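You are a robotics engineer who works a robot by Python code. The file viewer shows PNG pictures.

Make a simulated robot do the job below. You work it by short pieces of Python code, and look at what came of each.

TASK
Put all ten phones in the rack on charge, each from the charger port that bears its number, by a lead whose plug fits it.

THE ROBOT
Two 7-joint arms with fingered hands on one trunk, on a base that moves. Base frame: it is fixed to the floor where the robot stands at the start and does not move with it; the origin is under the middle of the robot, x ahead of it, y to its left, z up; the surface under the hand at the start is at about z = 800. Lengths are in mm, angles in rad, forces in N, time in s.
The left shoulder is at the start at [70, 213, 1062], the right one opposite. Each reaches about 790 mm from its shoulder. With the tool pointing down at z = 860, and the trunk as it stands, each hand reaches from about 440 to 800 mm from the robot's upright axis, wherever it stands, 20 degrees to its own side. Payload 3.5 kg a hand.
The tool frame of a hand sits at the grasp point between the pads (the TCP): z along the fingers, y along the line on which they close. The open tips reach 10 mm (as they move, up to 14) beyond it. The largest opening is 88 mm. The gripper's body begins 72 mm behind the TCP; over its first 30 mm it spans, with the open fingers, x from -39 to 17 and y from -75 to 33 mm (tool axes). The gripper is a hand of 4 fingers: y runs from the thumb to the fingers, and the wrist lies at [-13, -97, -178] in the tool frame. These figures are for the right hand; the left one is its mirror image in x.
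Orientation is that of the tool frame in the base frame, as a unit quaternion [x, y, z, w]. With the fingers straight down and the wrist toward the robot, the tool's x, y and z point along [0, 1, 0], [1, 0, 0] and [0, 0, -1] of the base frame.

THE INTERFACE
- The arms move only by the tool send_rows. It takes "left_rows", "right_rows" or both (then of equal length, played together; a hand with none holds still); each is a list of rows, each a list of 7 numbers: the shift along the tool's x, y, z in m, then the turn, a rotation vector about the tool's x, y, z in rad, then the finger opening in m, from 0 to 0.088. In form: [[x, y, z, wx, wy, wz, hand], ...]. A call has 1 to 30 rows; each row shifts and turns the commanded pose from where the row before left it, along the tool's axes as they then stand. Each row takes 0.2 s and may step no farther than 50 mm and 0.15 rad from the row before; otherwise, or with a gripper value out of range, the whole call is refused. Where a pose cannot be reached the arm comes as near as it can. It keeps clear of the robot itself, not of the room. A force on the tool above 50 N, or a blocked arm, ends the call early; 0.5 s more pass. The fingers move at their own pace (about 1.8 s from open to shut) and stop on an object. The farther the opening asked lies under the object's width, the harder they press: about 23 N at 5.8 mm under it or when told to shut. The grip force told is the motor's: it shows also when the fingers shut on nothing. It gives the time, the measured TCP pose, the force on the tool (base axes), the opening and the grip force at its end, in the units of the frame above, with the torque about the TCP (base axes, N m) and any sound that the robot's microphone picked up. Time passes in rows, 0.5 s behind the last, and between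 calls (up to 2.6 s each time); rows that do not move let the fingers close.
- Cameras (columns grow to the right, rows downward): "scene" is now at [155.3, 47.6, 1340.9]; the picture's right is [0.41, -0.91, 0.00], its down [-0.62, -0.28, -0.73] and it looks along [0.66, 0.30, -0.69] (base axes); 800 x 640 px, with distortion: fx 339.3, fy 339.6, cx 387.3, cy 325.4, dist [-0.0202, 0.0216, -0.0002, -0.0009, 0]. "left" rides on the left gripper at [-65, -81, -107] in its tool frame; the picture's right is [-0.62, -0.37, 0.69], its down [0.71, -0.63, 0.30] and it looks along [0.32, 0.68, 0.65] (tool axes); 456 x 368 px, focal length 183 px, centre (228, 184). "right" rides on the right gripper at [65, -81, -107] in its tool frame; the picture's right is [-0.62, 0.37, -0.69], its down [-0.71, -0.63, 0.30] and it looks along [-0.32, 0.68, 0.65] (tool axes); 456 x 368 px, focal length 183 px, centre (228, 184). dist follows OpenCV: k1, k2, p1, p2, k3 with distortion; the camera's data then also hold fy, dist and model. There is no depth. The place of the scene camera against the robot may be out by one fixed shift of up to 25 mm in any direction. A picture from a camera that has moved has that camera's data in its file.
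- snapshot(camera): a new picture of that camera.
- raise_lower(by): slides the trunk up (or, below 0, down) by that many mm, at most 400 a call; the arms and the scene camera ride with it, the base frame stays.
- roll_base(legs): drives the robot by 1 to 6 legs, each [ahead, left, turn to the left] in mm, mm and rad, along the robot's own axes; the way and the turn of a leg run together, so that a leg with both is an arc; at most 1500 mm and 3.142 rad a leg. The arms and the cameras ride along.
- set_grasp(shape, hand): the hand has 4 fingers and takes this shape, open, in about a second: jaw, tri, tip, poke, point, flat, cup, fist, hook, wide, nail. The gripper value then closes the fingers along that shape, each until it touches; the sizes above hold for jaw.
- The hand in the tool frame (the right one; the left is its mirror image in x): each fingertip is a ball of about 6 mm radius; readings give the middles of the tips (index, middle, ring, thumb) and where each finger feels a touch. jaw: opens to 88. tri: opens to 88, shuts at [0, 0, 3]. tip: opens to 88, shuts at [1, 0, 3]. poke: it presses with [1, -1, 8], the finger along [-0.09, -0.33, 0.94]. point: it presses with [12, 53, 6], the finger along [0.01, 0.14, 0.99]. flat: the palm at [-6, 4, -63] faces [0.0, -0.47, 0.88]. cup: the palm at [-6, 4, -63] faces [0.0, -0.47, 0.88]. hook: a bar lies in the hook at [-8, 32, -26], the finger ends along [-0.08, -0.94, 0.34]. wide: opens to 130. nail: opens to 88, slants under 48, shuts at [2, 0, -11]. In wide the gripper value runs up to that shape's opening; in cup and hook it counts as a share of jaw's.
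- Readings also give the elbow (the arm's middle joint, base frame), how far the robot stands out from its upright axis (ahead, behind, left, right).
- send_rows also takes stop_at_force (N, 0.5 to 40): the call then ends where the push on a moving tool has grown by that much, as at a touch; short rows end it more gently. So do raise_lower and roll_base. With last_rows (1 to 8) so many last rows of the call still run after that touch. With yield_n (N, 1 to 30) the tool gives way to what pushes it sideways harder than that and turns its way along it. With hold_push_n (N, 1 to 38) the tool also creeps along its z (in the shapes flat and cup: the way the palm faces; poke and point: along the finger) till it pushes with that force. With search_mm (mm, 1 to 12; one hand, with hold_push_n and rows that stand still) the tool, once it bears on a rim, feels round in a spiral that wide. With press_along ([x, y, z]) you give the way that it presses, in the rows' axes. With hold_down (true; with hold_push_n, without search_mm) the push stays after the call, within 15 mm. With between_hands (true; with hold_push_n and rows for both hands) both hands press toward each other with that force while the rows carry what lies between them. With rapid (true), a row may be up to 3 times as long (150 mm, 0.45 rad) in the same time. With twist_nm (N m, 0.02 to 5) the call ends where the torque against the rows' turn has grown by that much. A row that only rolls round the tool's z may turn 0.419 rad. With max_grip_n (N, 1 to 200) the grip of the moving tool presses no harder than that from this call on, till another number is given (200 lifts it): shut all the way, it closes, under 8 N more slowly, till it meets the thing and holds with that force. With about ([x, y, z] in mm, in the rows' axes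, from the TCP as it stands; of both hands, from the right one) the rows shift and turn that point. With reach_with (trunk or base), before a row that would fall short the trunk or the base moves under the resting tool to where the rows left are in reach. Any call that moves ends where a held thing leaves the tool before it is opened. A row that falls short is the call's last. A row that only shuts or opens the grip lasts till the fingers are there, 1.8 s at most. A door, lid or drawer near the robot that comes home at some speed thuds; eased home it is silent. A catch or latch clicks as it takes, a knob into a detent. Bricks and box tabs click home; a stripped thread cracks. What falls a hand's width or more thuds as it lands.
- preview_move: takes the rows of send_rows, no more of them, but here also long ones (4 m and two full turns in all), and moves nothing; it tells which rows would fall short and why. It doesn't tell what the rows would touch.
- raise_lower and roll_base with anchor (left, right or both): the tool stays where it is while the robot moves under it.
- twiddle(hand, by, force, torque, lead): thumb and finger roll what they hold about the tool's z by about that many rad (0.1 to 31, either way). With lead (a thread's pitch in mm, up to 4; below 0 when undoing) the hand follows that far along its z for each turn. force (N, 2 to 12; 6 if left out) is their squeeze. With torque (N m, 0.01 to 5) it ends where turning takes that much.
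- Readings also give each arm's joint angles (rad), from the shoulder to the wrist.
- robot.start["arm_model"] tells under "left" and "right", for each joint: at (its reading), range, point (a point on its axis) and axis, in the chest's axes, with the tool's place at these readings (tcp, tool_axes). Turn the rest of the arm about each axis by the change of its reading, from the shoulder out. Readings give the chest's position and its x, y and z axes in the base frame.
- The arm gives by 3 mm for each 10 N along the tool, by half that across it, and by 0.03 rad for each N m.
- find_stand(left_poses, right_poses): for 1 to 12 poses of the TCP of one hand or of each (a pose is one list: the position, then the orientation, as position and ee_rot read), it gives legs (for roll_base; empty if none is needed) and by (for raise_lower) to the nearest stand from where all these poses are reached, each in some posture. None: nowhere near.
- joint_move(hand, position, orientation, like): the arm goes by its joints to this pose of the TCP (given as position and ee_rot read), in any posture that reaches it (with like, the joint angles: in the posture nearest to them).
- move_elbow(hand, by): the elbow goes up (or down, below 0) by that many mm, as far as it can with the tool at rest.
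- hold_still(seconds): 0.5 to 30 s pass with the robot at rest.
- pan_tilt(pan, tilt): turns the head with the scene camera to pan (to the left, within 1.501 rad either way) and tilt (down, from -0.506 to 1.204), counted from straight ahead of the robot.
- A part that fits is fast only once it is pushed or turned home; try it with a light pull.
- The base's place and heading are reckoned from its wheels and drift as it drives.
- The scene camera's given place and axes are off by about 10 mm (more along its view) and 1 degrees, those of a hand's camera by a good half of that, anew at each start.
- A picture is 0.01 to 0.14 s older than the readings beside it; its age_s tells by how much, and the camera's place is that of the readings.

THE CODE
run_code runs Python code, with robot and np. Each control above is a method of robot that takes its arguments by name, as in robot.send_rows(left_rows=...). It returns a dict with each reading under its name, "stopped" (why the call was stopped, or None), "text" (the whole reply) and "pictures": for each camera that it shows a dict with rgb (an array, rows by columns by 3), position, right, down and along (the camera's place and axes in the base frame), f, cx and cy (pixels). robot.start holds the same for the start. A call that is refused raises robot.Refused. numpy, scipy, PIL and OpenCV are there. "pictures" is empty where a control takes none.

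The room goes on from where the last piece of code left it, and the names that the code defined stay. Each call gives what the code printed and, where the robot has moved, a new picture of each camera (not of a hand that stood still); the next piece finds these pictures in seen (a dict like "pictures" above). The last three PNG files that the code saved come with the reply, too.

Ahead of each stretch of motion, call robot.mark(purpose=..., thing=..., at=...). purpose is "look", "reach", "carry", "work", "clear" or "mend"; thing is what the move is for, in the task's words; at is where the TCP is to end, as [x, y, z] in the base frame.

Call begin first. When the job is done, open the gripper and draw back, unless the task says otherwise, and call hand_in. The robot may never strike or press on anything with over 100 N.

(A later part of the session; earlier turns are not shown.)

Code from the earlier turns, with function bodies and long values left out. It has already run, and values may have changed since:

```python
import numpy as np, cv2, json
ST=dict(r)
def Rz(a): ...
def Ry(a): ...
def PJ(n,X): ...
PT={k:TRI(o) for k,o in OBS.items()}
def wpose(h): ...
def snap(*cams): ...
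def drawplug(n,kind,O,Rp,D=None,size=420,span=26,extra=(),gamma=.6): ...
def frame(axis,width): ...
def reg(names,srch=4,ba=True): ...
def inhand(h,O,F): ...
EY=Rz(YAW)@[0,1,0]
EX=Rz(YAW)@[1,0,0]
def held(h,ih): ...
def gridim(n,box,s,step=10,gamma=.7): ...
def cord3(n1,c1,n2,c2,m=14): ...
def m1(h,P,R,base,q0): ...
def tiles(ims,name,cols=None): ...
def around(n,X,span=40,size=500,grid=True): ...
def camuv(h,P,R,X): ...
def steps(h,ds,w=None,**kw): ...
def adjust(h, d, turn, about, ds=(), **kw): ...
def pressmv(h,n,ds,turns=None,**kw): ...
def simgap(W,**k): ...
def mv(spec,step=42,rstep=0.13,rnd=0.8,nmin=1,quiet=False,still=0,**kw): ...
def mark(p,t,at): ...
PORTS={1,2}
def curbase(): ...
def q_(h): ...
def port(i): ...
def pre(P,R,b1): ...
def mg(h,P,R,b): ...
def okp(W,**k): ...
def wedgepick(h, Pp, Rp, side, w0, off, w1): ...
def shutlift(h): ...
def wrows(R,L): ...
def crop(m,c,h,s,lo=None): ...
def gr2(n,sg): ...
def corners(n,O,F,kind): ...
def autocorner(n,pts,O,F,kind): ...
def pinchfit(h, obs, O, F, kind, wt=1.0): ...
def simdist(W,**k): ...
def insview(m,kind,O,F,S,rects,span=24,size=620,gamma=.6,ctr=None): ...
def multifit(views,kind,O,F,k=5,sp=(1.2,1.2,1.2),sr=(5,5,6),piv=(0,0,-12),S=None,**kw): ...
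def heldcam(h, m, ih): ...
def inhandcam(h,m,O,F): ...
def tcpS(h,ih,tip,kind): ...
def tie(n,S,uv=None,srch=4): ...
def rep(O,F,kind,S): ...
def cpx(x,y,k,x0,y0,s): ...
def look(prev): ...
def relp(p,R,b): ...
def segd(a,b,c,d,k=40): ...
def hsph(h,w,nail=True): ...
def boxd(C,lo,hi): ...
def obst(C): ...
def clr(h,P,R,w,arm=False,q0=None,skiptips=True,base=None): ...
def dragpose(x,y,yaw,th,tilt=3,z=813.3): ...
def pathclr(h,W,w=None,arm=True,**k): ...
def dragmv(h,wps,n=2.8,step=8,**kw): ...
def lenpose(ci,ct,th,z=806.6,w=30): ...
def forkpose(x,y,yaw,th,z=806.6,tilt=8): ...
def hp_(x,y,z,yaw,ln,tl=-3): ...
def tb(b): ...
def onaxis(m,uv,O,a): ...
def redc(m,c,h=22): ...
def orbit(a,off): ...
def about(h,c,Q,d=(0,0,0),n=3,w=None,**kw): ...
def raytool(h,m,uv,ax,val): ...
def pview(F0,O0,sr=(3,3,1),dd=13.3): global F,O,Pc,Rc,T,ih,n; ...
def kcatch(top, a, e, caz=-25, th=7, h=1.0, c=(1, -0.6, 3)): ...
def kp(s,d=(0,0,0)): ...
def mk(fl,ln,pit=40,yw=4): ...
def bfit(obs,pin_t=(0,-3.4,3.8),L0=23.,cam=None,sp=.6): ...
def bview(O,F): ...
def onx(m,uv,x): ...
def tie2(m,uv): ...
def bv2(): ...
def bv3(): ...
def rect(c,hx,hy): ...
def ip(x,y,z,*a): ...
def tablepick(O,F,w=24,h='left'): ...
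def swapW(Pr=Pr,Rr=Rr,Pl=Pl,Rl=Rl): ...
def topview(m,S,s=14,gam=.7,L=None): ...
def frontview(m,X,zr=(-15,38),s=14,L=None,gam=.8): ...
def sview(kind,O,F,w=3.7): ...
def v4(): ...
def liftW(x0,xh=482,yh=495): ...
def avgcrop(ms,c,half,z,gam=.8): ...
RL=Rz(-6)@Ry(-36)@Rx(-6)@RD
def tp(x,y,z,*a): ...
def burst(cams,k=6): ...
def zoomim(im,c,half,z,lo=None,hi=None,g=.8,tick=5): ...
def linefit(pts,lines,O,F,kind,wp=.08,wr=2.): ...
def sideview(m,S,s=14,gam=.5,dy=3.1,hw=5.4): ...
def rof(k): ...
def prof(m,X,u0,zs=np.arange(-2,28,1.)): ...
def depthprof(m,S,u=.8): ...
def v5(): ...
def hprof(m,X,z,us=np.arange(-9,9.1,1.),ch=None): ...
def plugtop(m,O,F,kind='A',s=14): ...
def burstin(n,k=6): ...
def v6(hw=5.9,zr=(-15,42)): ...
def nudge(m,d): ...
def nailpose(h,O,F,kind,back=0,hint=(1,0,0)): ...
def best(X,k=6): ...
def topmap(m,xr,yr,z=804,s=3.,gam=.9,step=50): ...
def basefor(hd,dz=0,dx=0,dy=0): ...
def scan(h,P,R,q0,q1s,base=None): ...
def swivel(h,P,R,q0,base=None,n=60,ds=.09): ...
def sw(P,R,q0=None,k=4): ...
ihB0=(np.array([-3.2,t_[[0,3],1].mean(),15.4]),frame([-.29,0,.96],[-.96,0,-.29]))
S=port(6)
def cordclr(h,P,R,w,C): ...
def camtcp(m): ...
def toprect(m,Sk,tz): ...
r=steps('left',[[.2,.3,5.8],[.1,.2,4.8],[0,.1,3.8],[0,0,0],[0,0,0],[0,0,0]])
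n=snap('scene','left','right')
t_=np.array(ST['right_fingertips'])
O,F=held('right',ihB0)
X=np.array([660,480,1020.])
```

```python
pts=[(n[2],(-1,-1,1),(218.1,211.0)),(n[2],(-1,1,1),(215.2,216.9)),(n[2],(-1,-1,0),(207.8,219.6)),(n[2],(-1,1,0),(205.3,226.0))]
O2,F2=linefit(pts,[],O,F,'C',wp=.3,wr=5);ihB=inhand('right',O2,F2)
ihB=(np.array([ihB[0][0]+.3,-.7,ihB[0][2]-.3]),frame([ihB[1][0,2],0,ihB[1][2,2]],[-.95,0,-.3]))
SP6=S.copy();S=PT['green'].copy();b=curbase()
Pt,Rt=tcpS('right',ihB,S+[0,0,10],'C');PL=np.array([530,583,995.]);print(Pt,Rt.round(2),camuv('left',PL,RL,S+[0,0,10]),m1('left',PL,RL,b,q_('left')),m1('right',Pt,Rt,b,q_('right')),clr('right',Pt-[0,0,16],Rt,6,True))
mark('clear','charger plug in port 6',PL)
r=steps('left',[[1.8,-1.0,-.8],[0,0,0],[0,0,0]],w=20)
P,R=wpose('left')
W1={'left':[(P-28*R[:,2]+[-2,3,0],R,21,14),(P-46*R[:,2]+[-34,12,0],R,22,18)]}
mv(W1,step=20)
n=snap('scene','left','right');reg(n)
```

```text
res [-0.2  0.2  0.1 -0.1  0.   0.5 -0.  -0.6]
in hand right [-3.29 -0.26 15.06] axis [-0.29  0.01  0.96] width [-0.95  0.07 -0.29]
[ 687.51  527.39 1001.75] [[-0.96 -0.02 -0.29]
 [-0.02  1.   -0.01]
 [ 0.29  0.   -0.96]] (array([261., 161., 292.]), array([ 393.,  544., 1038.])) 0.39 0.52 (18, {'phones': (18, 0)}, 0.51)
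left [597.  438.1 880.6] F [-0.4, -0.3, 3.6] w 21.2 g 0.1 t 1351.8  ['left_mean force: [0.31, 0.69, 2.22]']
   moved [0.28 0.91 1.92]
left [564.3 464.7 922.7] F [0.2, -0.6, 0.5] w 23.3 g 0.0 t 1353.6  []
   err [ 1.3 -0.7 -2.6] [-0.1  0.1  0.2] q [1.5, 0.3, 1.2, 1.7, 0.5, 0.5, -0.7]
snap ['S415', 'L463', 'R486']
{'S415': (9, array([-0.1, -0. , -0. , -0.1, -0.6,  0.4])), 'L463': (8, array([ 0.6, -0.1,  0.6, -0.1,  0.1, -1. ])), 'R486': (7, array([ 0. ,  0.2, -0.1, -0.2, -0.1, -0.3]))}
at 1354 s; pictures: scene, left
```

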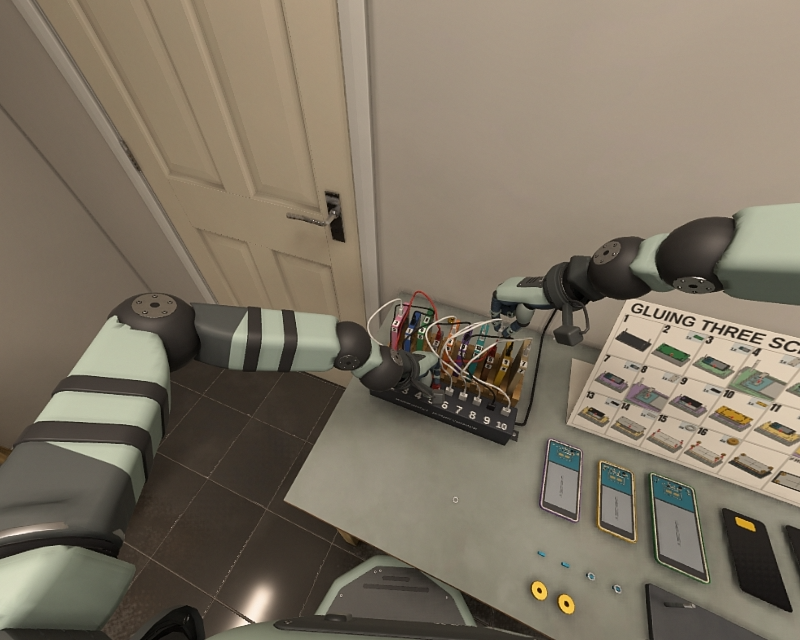

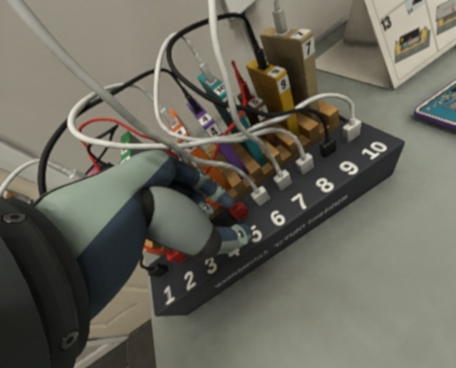

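```python
P,R=wpose('left');P2,R2=wpose('right')
W={'left':[(np.array([522,495,955.]),Ry(-15)@R,22),(PL,RL,22)],'right':[(np.array([668,440,1092.]),Rz(-12)@Rt,0),(np.array([698,508,1078.]),Rz(-2)@Rt,0),(Pt+[5,0,40],Rt,0),(Pt+[1,0,14],Rt,0,15),(Pt,Rt,0,8)]}
simgap(W,step=24);pathclr('right',W,step=24);pathclr('left',W,step=24)
if okp(W,step=24):
    mark('carry','phone plug to phone 6',Pt);r=mv(W,step=24,still=2)
    n=snap('scene','left','right');reg(n);burstin(n);print(ST['right_fingertips'])
    O,F=held('right',ihB)
    tiles([insview(m,'C',O,F,S,[(S,4.2,1.3)],26,600,ctr=S+[0,0,14]) for m in n],'b.png');v6()
```

```text
gaps [111, 116, 119, 126, 131, 137, 140, 137, 128, 125, 124, 124, 125]
['99', '99', '99', '99', '99', '99', '99', '93', '74', '58', '46', '38', '33']
['35', '47', '60', '72', '80', '86', '91', '94', '96', '99', '99', '99', '99']
left [530.2 582.6 994.4] F [-0.9, 0.7, 0.2] w 23.4 g 0.1 t 1357.7  ['left_mean force: [0.03, 0.13, -0.03]']
   err [ 0.5 -0.8 -1.1] [-0.2 -0.   0.2] q [1.4, 0.8, 0.9, 2.1, -0.7, 0.7, -1.9]
right [ 688.5  528.5 1001.7] F [0.5, -0.2, -0.1] w 2.0 g 7.1 t 1357.7  ['right_mean force: [-0.03, 0.14, 0.16]', 'right_touch: [[0.5, 2.4, 3.6], -, -, [0.4, -3.6, 3.5]]']
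   err [ 1.7  1.8 -0.1] [-0.2 -0.1 -0. ] q [1.6, 0.1, 0.7, 0.5, -0.1, -1.1, -1.1]
snap ['S416', 'L464', 'R487']
{'S416': (12, array([-0.1, -0. , -0. ,  0. , -0.6,  0.2])), 'L464': (5, array([ 0.5,  0.2, -0.5, -0.2,  0.8,  0.1])), 'R487': (3, array([ 0.2,  0.1,  0.2,  0. ,  0.4, -0.2]))}
[[1.4, 5.6, 2.9], [-7.3, -2.2, -49.5], [-20.6, -3.0, -55.8], [0.4, -8.3, 2.7]]
tips [[0.9, 7.7, 29.0], [2.2, -6.2, 28.9]]
at 1358 s; pictures: scene, right, left, b.png, a.png
```

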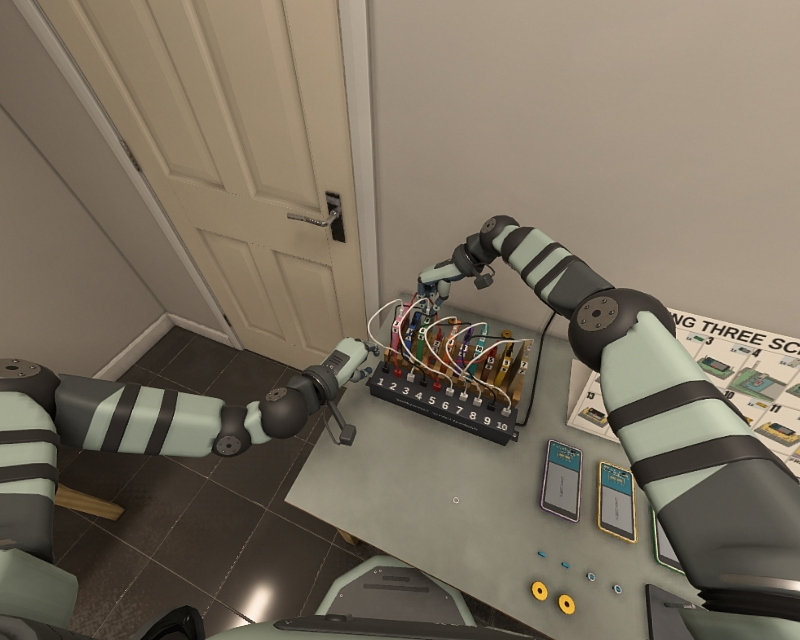

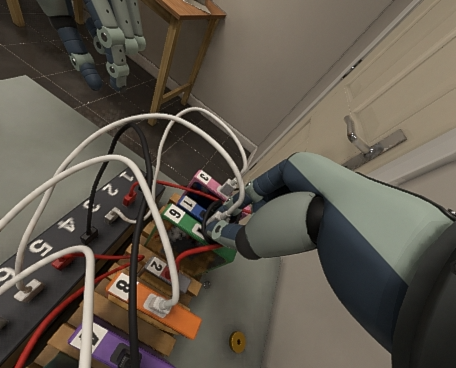

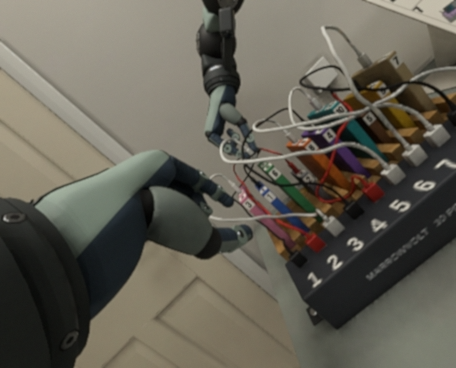

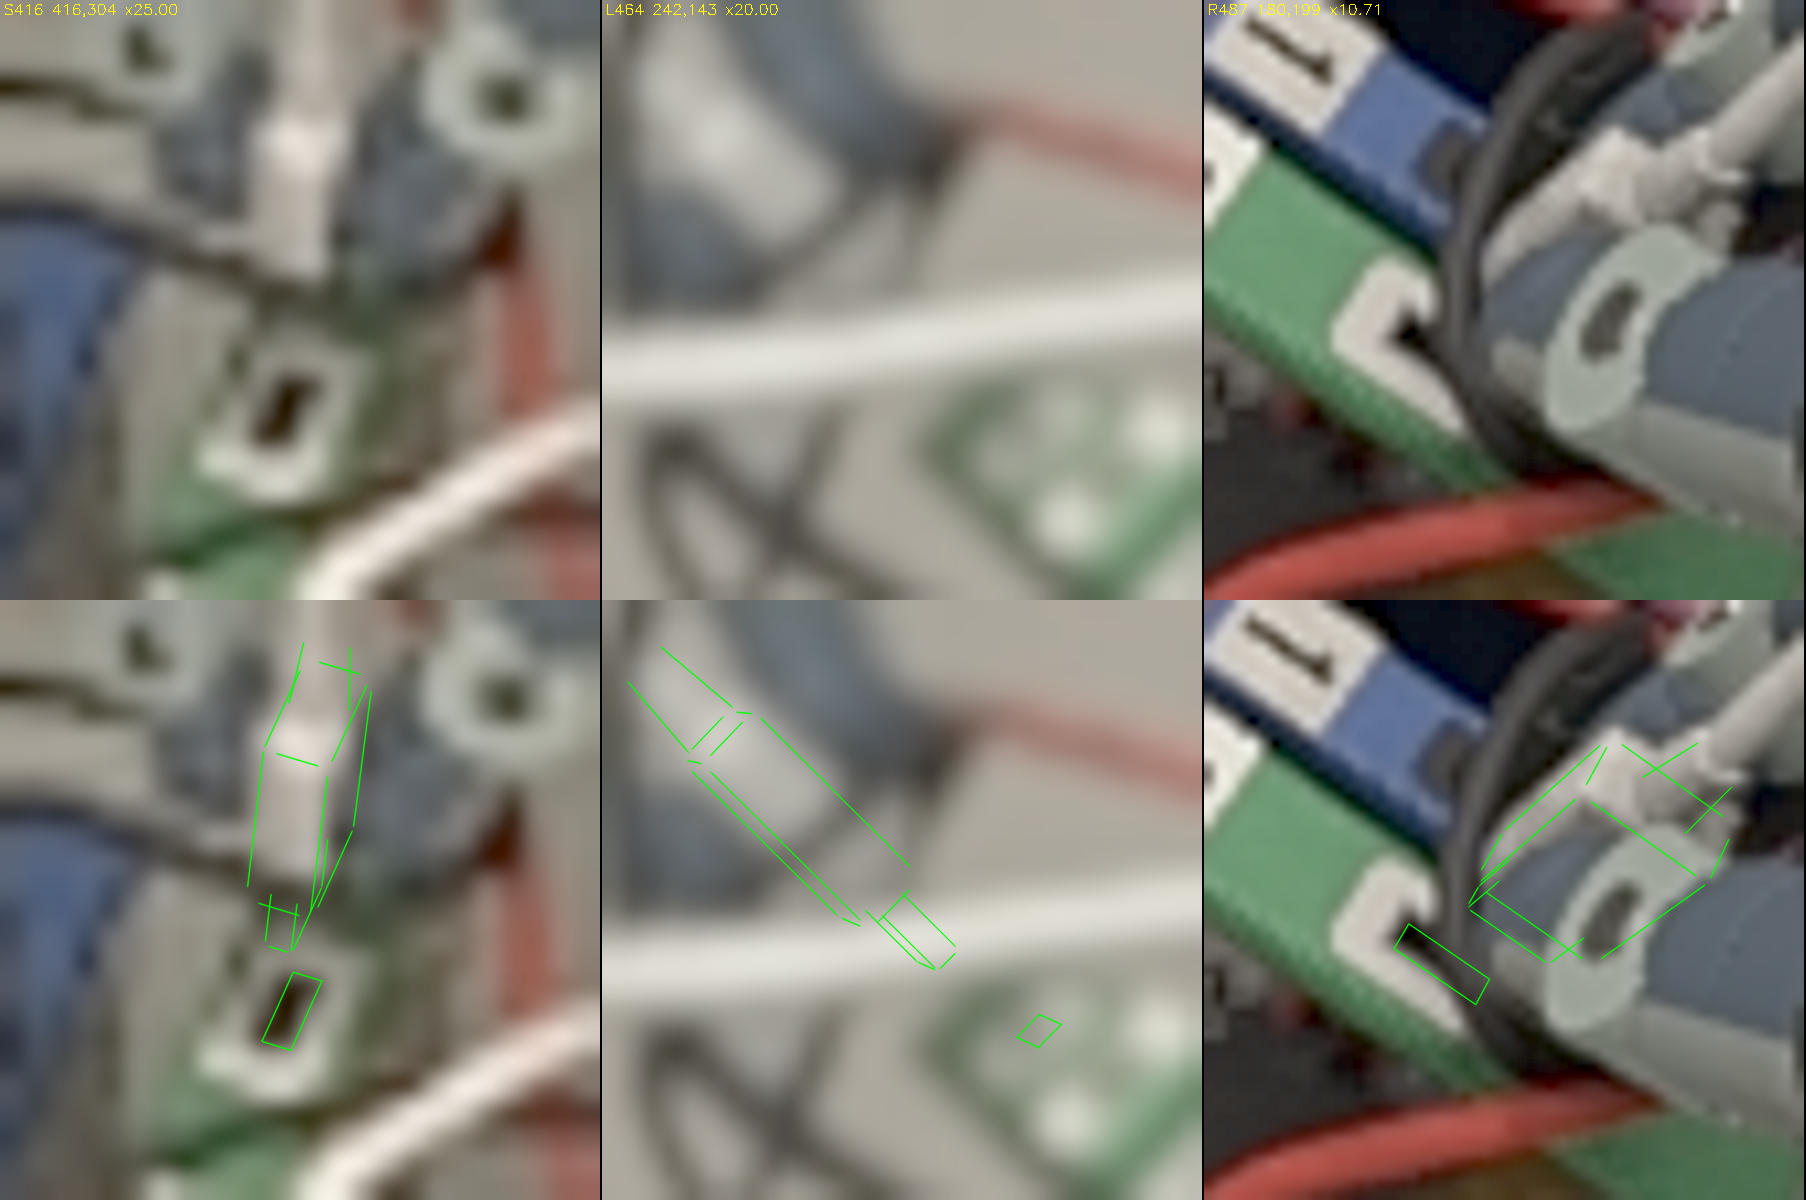

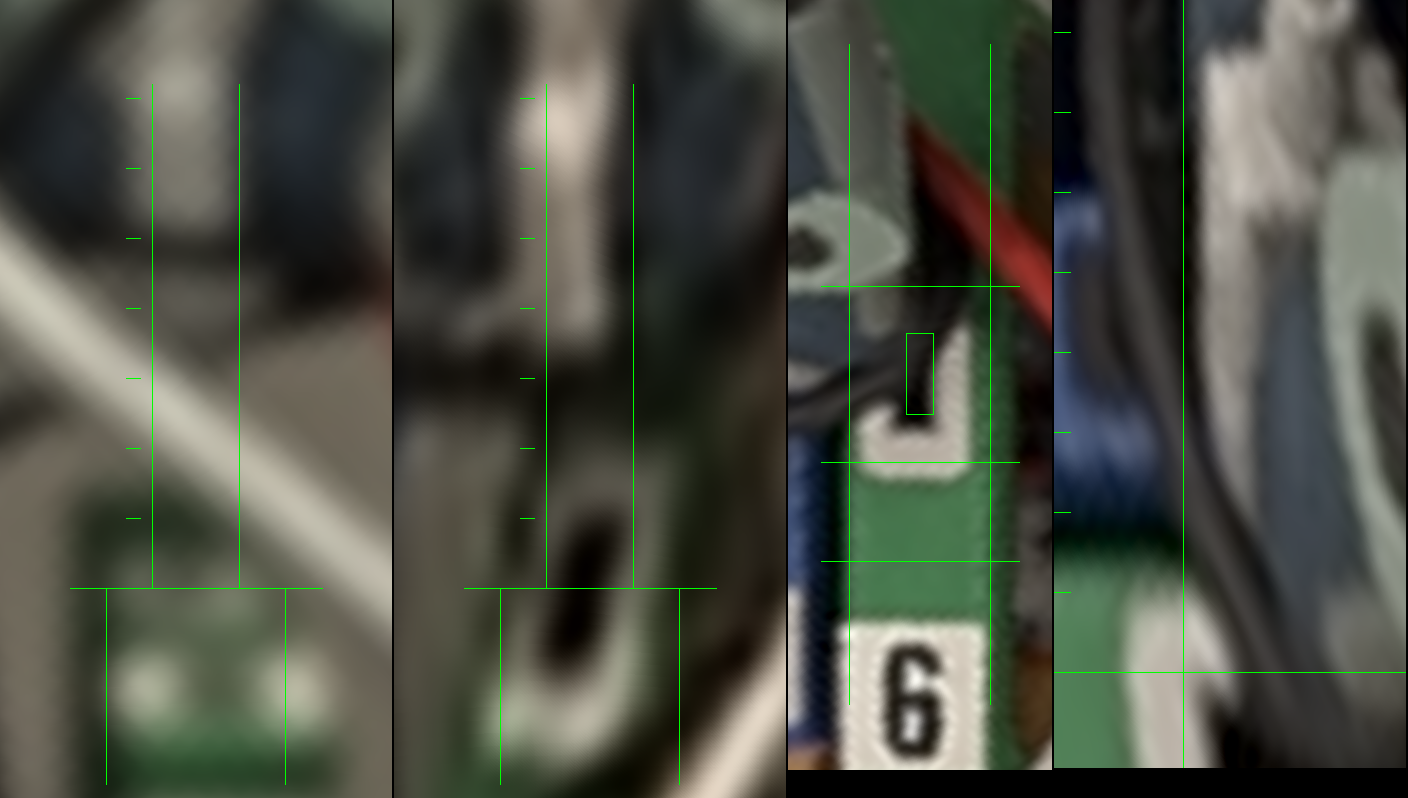

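```python
tiles([gridim(n[0],(400,292,446,330),15,5,gamma=.7),gridim(n[1],(228,130,284,186),11,5,gamma=.8),gridim(n[2],(180,185,244,255),10,5,gamma=.55)],'a.png',3)
tiles([gridim('S415',(400,292,446,330),15,5,gamma=.7),around('R486',S+[5,10,15],40,600),around('R468',S+[5,10,15],45,600)],'b.png',3)
```

```text
at 1358 s; pictures: a.png, b.png
```

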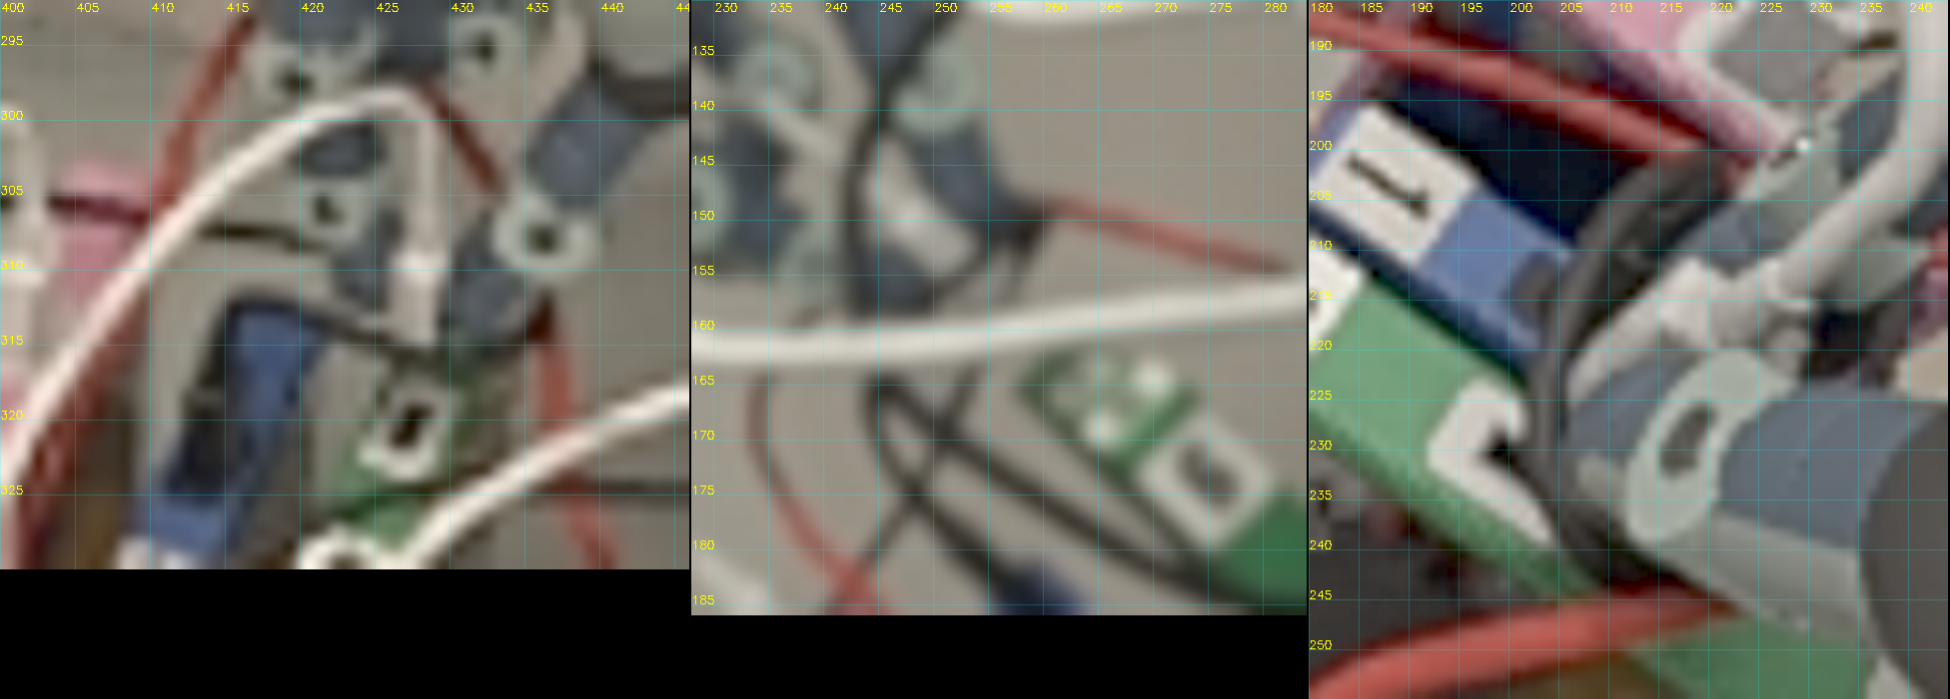

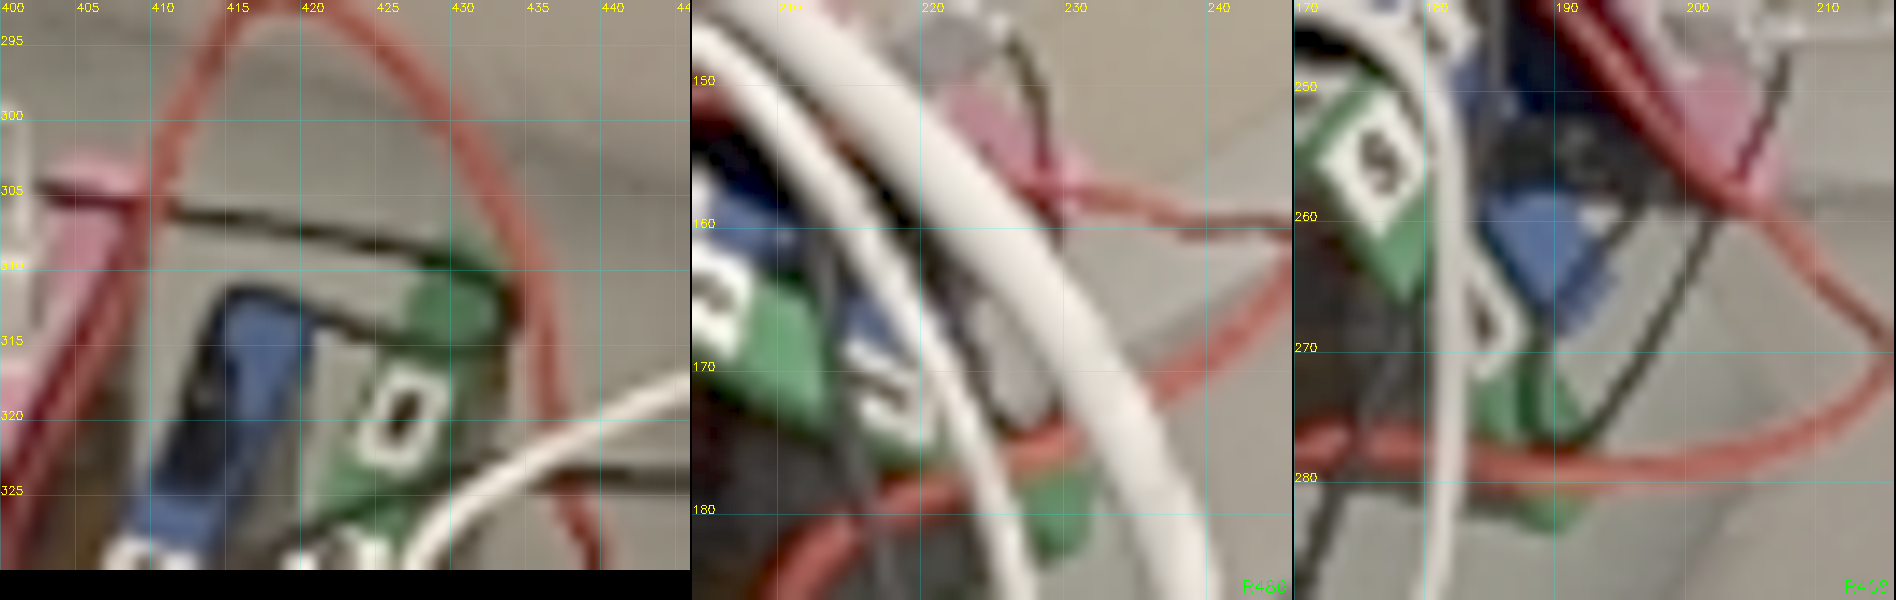

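```python
cs=[(416,312),(420,313),(424,314.5),(428,316),(432,316),(435.5,314)]
cr=[(217,200.5),(210,208),(205,218),(203.5,226),(204,235),(208,241.5),(214,245)]
cl=[(244.8,166),(246,162),(248.5,158.5),(252,155.5),(256,152),(259.5,150)]
for a,b_,c,d in((n[0],cs,n[2],cr),(n[0],cs,n[1],cl),(n[2],cr,n[1],cl)):
    k=cord3(a,b_,c,d,10);k[:,:3]-=S;print(a,c);print(k[:,:4].round(1))
O,F=held('right',ihB);rep(O,F,'C',S)
```

```text
S416 R487
[[ -6.4  24.9  20.8   2.6]
 [ -7.8  20.2  24.6   0. ]
 [ -8.8  15.   26.    0.1]
 [ -9.5  10.   26.5   0. ]
 [ -9.5   5.2  25.9   0. ]
 [ -8.6   0.7  24.3   0. ]
 [ -6.8  -3.7  23.    0. ]
 [ -4.8  -8.1  23.1   0. ]
 [  8.2  -9.5  12.2   0. ]
 [  6.4 -13.4  20.4   0. ]]
S416 L464
[[ -6.7  24.3  22.2   2.5]
 [ -7.1  20.4  23.7   0. ]
 [ -8.8  15.   25.9   0. ]
 [ -9.4  10.   26.5   0. ]
 [ -9.6   5.2  26.    0. ]
 [ -9.7   0.4  25.6   0. ]
 [ -8.7  -4.2  25.1   0. ]
 [ -5.5  -8.3  23.9   0. ]
 [ -0.2 -11.4  22.    0. ]
 [  6.4 -12.7  20.8   1.5]]
R487 L464
[[ -7.4  21.9  22.9   0. ]
 [ -9.1  13.1  26.3   0. ]
 [ -9.6   7.2  26.3   0. ]
 [ -9.1   2.   25.7   0. ]
 [ -7.9  -2.8  25.1   0. ]
 [ -6.   -6.9  24.3   0. ]
 [ -3.4 -10.3  22.9   0. ]
 [  0.3 -12.   21.6   1.2]
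 [  4.9 -12.6  20.8   1.7]
 [  9.6 -12.5  20.4   0.4]]
tip [1.74 1.37 9.91] tilt [-0.1 -0. ] yaw 0.0
at 1358 s; pictures: none, as the robot has not moved
```

```python
for m in n: print(m,corners(m,O,F,'C'));print('   sock',[PJ(m,S+a*EX+b_*EY).round(1).tolist() for a,b_ in((0,0),(-4.2,-1.3),(-4.2,1.3),(-8,-5),(-8,5))])
tiles([gridim(n[0],(420,303,436,327),34,2,gamma=.9),gridim(n[1],(240,142,276,180),21,5,gamma=1.1),gridim(n[2],(188,206,230,244),19,5,gamma=.7)],'a.png',3)
```

```text
S416 {(1, 1, 1): [431.0, 306.9], (1, 1, 0): [430.2, 313.1], (1, -1, 1): [428.2, 306.0], (1, -1, 0): [427.5, 312.3], (-1, 1, 1): [429.3, 310.8], (-1, 1, 0): [428.5, 317.0], (-1, -1, 1): [426.4, 310.0], (-1, -1, 0): [425.7, 316.2]}
   sock [[427.7, 320.4], [427.6, 322.0], [426.5, 321.6], [428.7, 323.8], [424.2, 322.4]]
L464 {(1, 1, 1): [248.5, 148.2], (1, 1, 0): [256.8, 156.5], (1, -1, 1): [245.8, 151.0], (1, -1, 0): [254.1, 159.2], (-1, 1, 1): [249.4, 148.3], (-1, 1, 0): [258.1, 156.9], (-1, -1, 1): [246.7, 151.2], (-1, -1, 0): [255.3, 159.7]}
   sock [[263.8, 164.5], [264.9, 164.2], [263.8, 165.4], [267.1, 162.7], [262.6, 167.3]]
R487 {(1, 1, 1): [227.3, 225.9], (1, 1, 0): [216.1, 233.7], (1, -1, 1): [230.2, 219.6], (1, -1, 0): [219.0, 227.8], (-1, 1, 1): [214.7, 217.0], (-1, 1, 0): [204.6, 225.8], (-1, -1, 1): [218.0, 211.0], (-1, -1, 0): [207.9, 220.1]}
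   sock [[202.2, 232.9], [197.7, 231.5], [199.1, 229.2], [192.1, 232.5], [197.6, 223.6]]
at 1358 s; pictures: a.png
```

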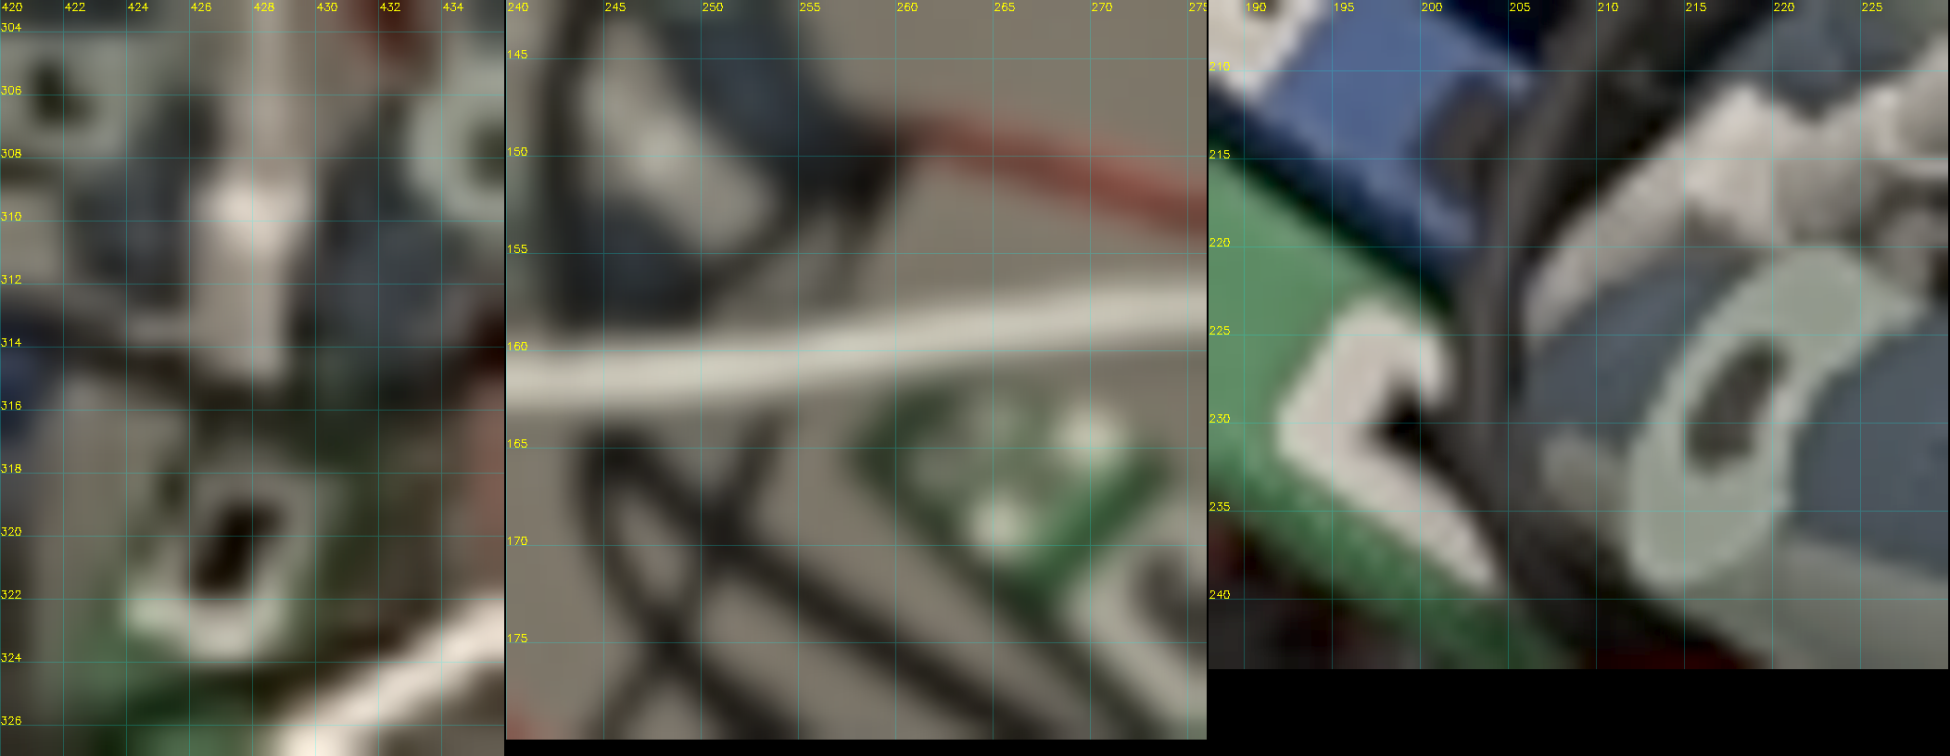

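```python
tip=O+6.5*F[:,2];ihc=inhandcam('right',n[2],O,F);print(ihc[0],ihc[1][:,2])
mark('work','phone plug into phone 6',wpose('right')[0]+[-2.5,-1,-16])
r=adjust('right',np.array([-2.5,-1.0,-3.6]),np.array([0,0,-1.5]),tip,[[0,0,-3.4],[0,0,0],[0,0,0]])
n=snap('scene','left','right');reg(n);burstin(n);print(ST['right_fingertips'])
O,F=heldcam('right',n[2],ihc);rep(O,F,'C',S)
for m in n[::2]: print(m,corners(m,O,F,'C'));print('   sock',[PJ(m,S+a*EX+b_*EY).round(1).tolist() for a,b_ in((0,0),(-4.2,-1.3),(-4.2,1.3),(-8,-5),(-8,5))])
tiles([gridim(n[0],(420,305,436,329),34,2,gamma=.9),gridim(n[1],(244,144,280,182),21,5,gamma=1.1),gridim(n[2],(188,206,230,244),19,5,gamma=.7)],'b.png',3);v6(zr=(-15,36))
```

```text
[-3.28 -3.36 15.26] [-0.3  -0.    0.96]
right [685.8 525.9 994.3] F [0.6, 0.1, -0.9] w 2.2 g 7.1 t 1359.4  ['right_mean force: [-0.05, 0.13, 0.02]', 'right_touch: [[0.7, 3.6, 3.6], -, -, [1.2, -3.8, 3.1]]']
   moved [-3.45 -2.88 -7.36]
snap ['S417', 'L465', 'R488']
{'S417': (12, array([-0.1,  0. , -0. , -0.1, -0.6,  0.2])), 'L465': (5, array([ 0.3,  0.3, -0.5, -0.4,  0.6,  0.2])), 'R488': (4, array([-0.5, -0.6, -0.4,  0.5, -0.8,  0.5]))}
[[0.9, 7.1, 2.4], [-7.3, -2.2, -49.5], [-20.6, -3.0, -55.8], [0.3, -8.1, 1.7]]
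tip [-1.98 -1.41  3.38] tilt [-0.2 -0.2] yaw -1.4
S417 {(1, 1, 1): [431.5, 310.6], (1, 1, 0): [430.7, 316.8], (1, -1, 1): [428.7, 309.7], (1, -1, 0): [427.9, 315.9], (-1, 1, 1): [429.6, 314.5], (-1, 1, 0): [428.8, 320.7], (-1, -1, 1): [426.7, 313.6], (-1, -1, 0): [426.0, 319.8]}
   sock [[427.7, 320.4], [427.6, 322.0], [426.5, 321.6], [428.7, 323.8], [424.3, 322.4]]
R488 {(1, 1, 1): [227.3, 225.9], (1, 1, 0): [216.1, 233.7], (1, -1, 1): [230.2, 219.6], (1, -1, 0): [219.0, 227.8], (-1, 1, 1): [214.7, 217.0], (-1, 1, 0): [204.6, 225.8], (-1, -1, 1): [218.0, 211.0], (-1, -1, 0): [207.9, 220.1]}
   sock [[209.8, 230.5], [205.3, 229.2], [206.5, 226.8], [199.8, 230.3], [204.8, 221.2]]
tips [[-0.8, 6.7, 22.5], [-0.1, -8.5, 23.1]]
at 1359 s; pictures: scene, right, b.png, a.png
```

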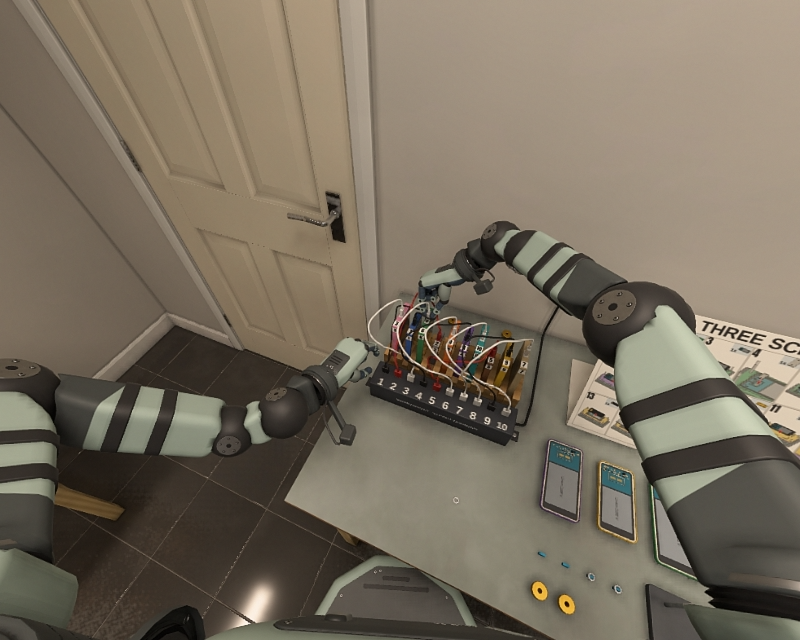

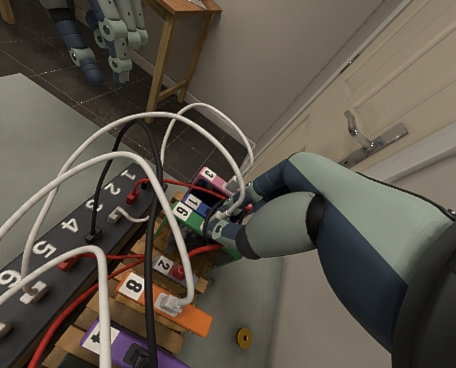

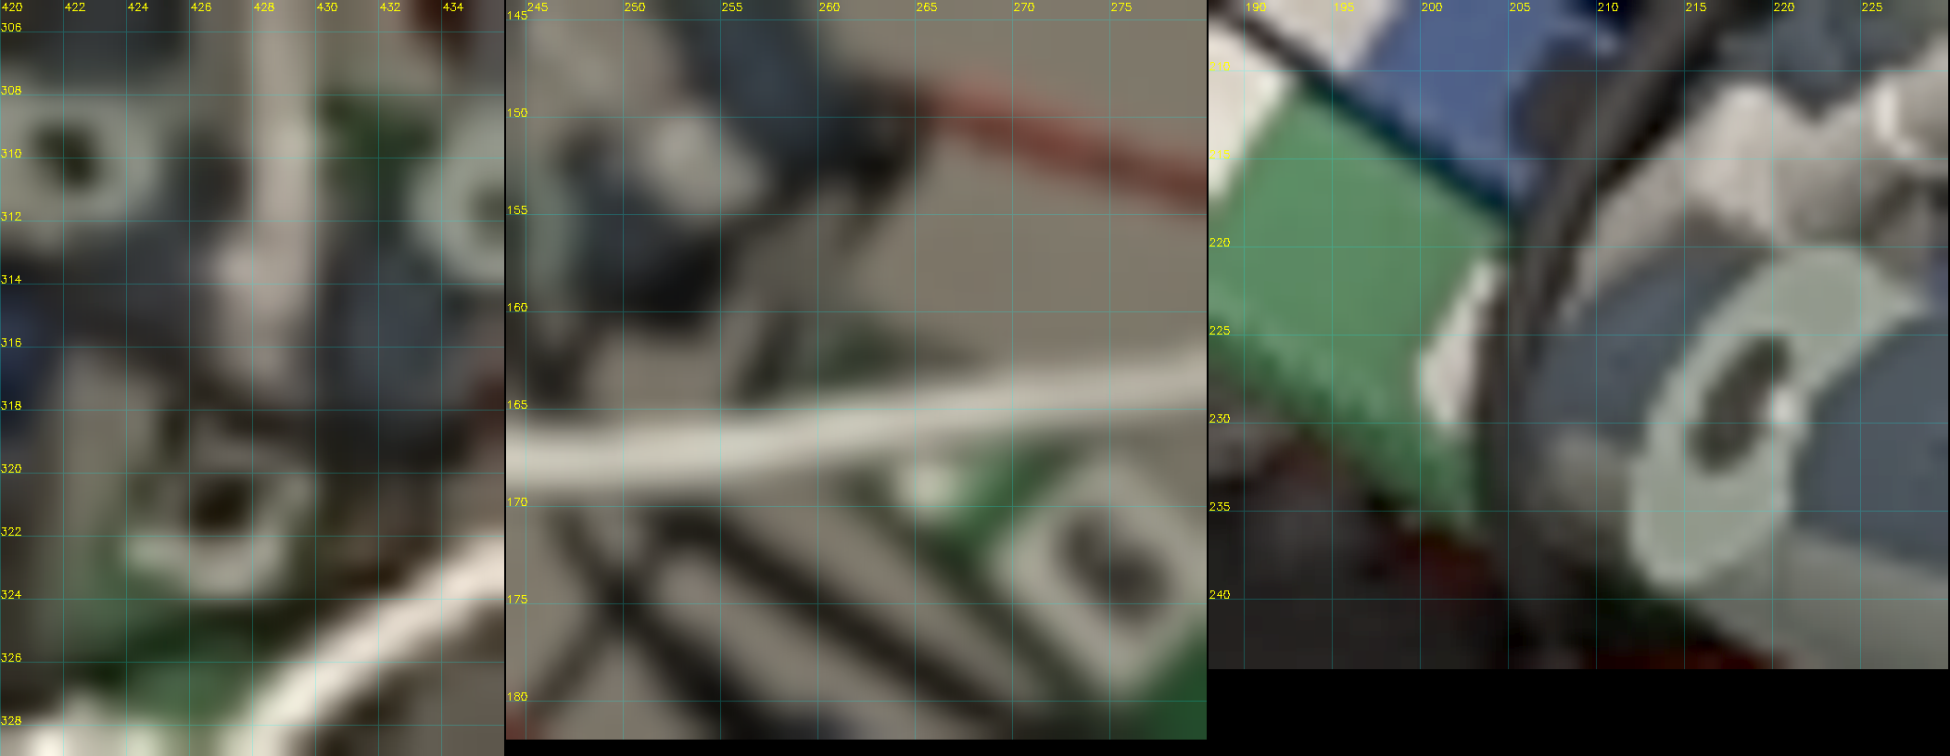

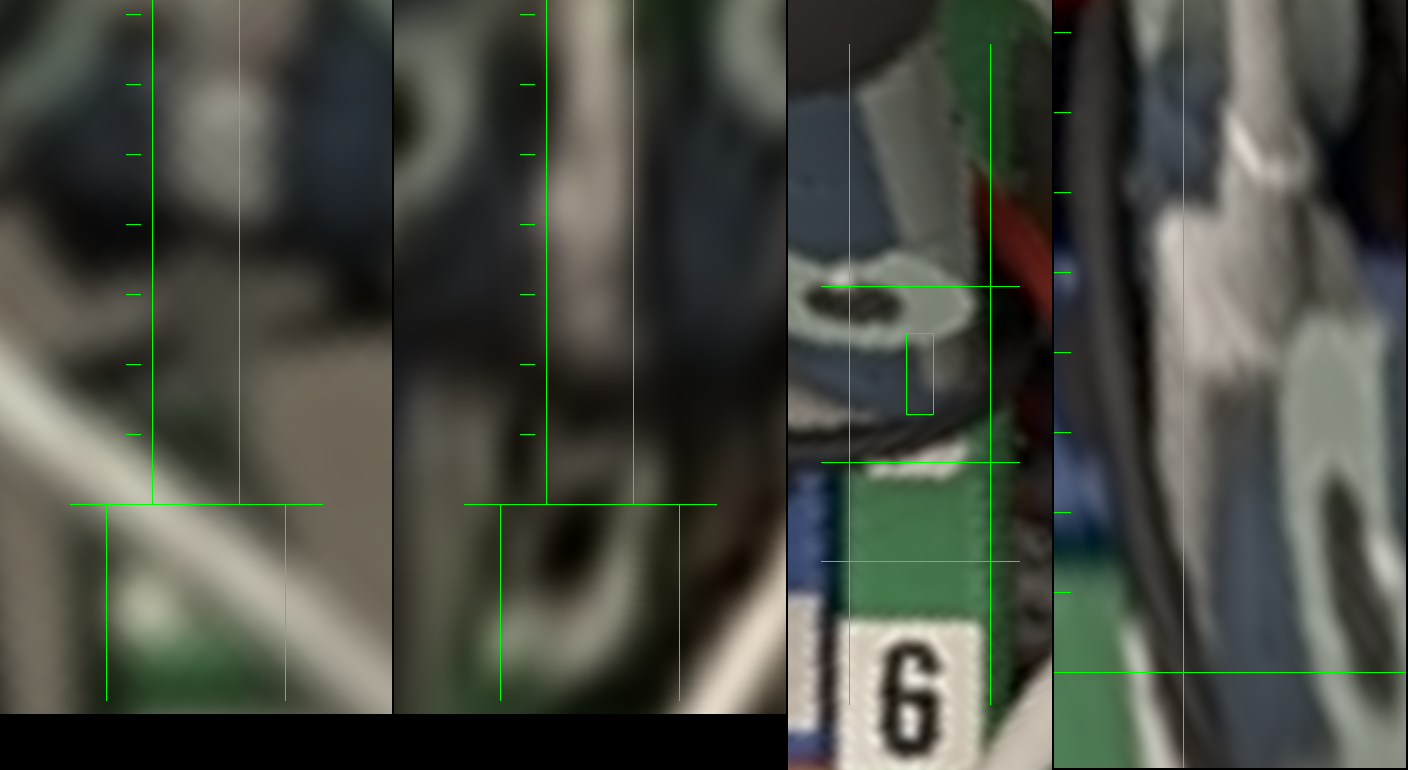

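```python
r=steps('right',[[.7,1.7,-.7],[0,0,0],[0,0,0]])
n=snap('scene','left','right');reg(n);burstin(n);print(ST['right_fingertips'])
O,F=heldcam('right',n[2],ihc);rep(O,F,'C',S)
for m in n[::2]: print(m,corners(m,O,F,'C'));print('   sock',[PJ(m,S+a*EX+b_*EY).round(1).tolist() for a,b_ in((0,0),(-4.2,-1.3),(-4.2,1.3),(-8,-5),(-8,5))])
tiles([gridim(n[0],(420,305,436,329),34,2,gamma=.9),gridim(n[1],(244,144,280,182),21,5,gamma=1.1),gridim(n[2],(188,206,230,244),19,5,gamma=.7)],'b.png',3);v6(zr=(-15,36))
```

```text
right [687.1 527.  994.7] F [0.3, 0.2, 0.0] w 2.2 g 6.7 t 1360.1  ['right_mean force: [-0.02, -0.04, -0.48]', 'right_touch: [[0.8, 2.8, 2.8], -, -, [0.7, -4.2, 3.3]]']
   moved [ 0.28  0.71 -0.13]
snap ['S418', 'L466', 'R489']
{'S418': (12, array([-0.1,  0. , -0. , -0. , -0.5,  0.2])), 'L466': (5, array([ 0.3,  0.3, -0.4, -0.3,  0.6,  0.2])), 'R489': (4, array([-0.5,  0.1, -0.2, -0.1, -0.7, -0.1]))}
[[0.9, 7.1, 2.4], [-7.3, -2.2, -49.5], [-20.6, -3.0, -55.8], [0.3, -8.1, 1.7]]
tip [-1.52 -0.75  2.61] tilt [-0.2 -0.2] yaw -1.5
S418 {(1, 1, 1): [431.2, 310.6], (1, 1, 0): [430.4, 316.8], (1, -1, 1): [428.4, 309.7], (1, -1, 0): [427.7, 315.9], (-1, 1, 1): [429.3, 314.5], (-1, 1, 0): [428.5, 320.7], (-1, -1, 1): [426.5, 313.6], (-1, -1, 0): [425.8, 319.8]}
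   sock [[427.7, 320.4], [427.6, 322.0], [426.5, 321.6], [428.7, 323.8], [424.3, 322.4]]
R489 {(1, 1, 1): [227.3, 225.9], (1, 1, 0): [216.1, 233.7], (1, -1, 1): [230.2, 219.6], (1, -1, 0): [219.0, 227.8], (-1, 1, 1): [214.7, 217.0], (-1, 1, 0): [204.6, 225.8], (-1, -1, 1): [218.0, 211.0], (-1, -1, 0): [207.9, 220.1]}
   sock [[209.4, 230.5], [204.9, 229.2], [206.1, 226.8], [199.4, 230.3], [204.4, 221.2]]
tips [[-0.9, 7.8, 22.2], [-0.1, -7.4, 22.7]]
at 1360 s; pictures: scene, b.png, a.png
```

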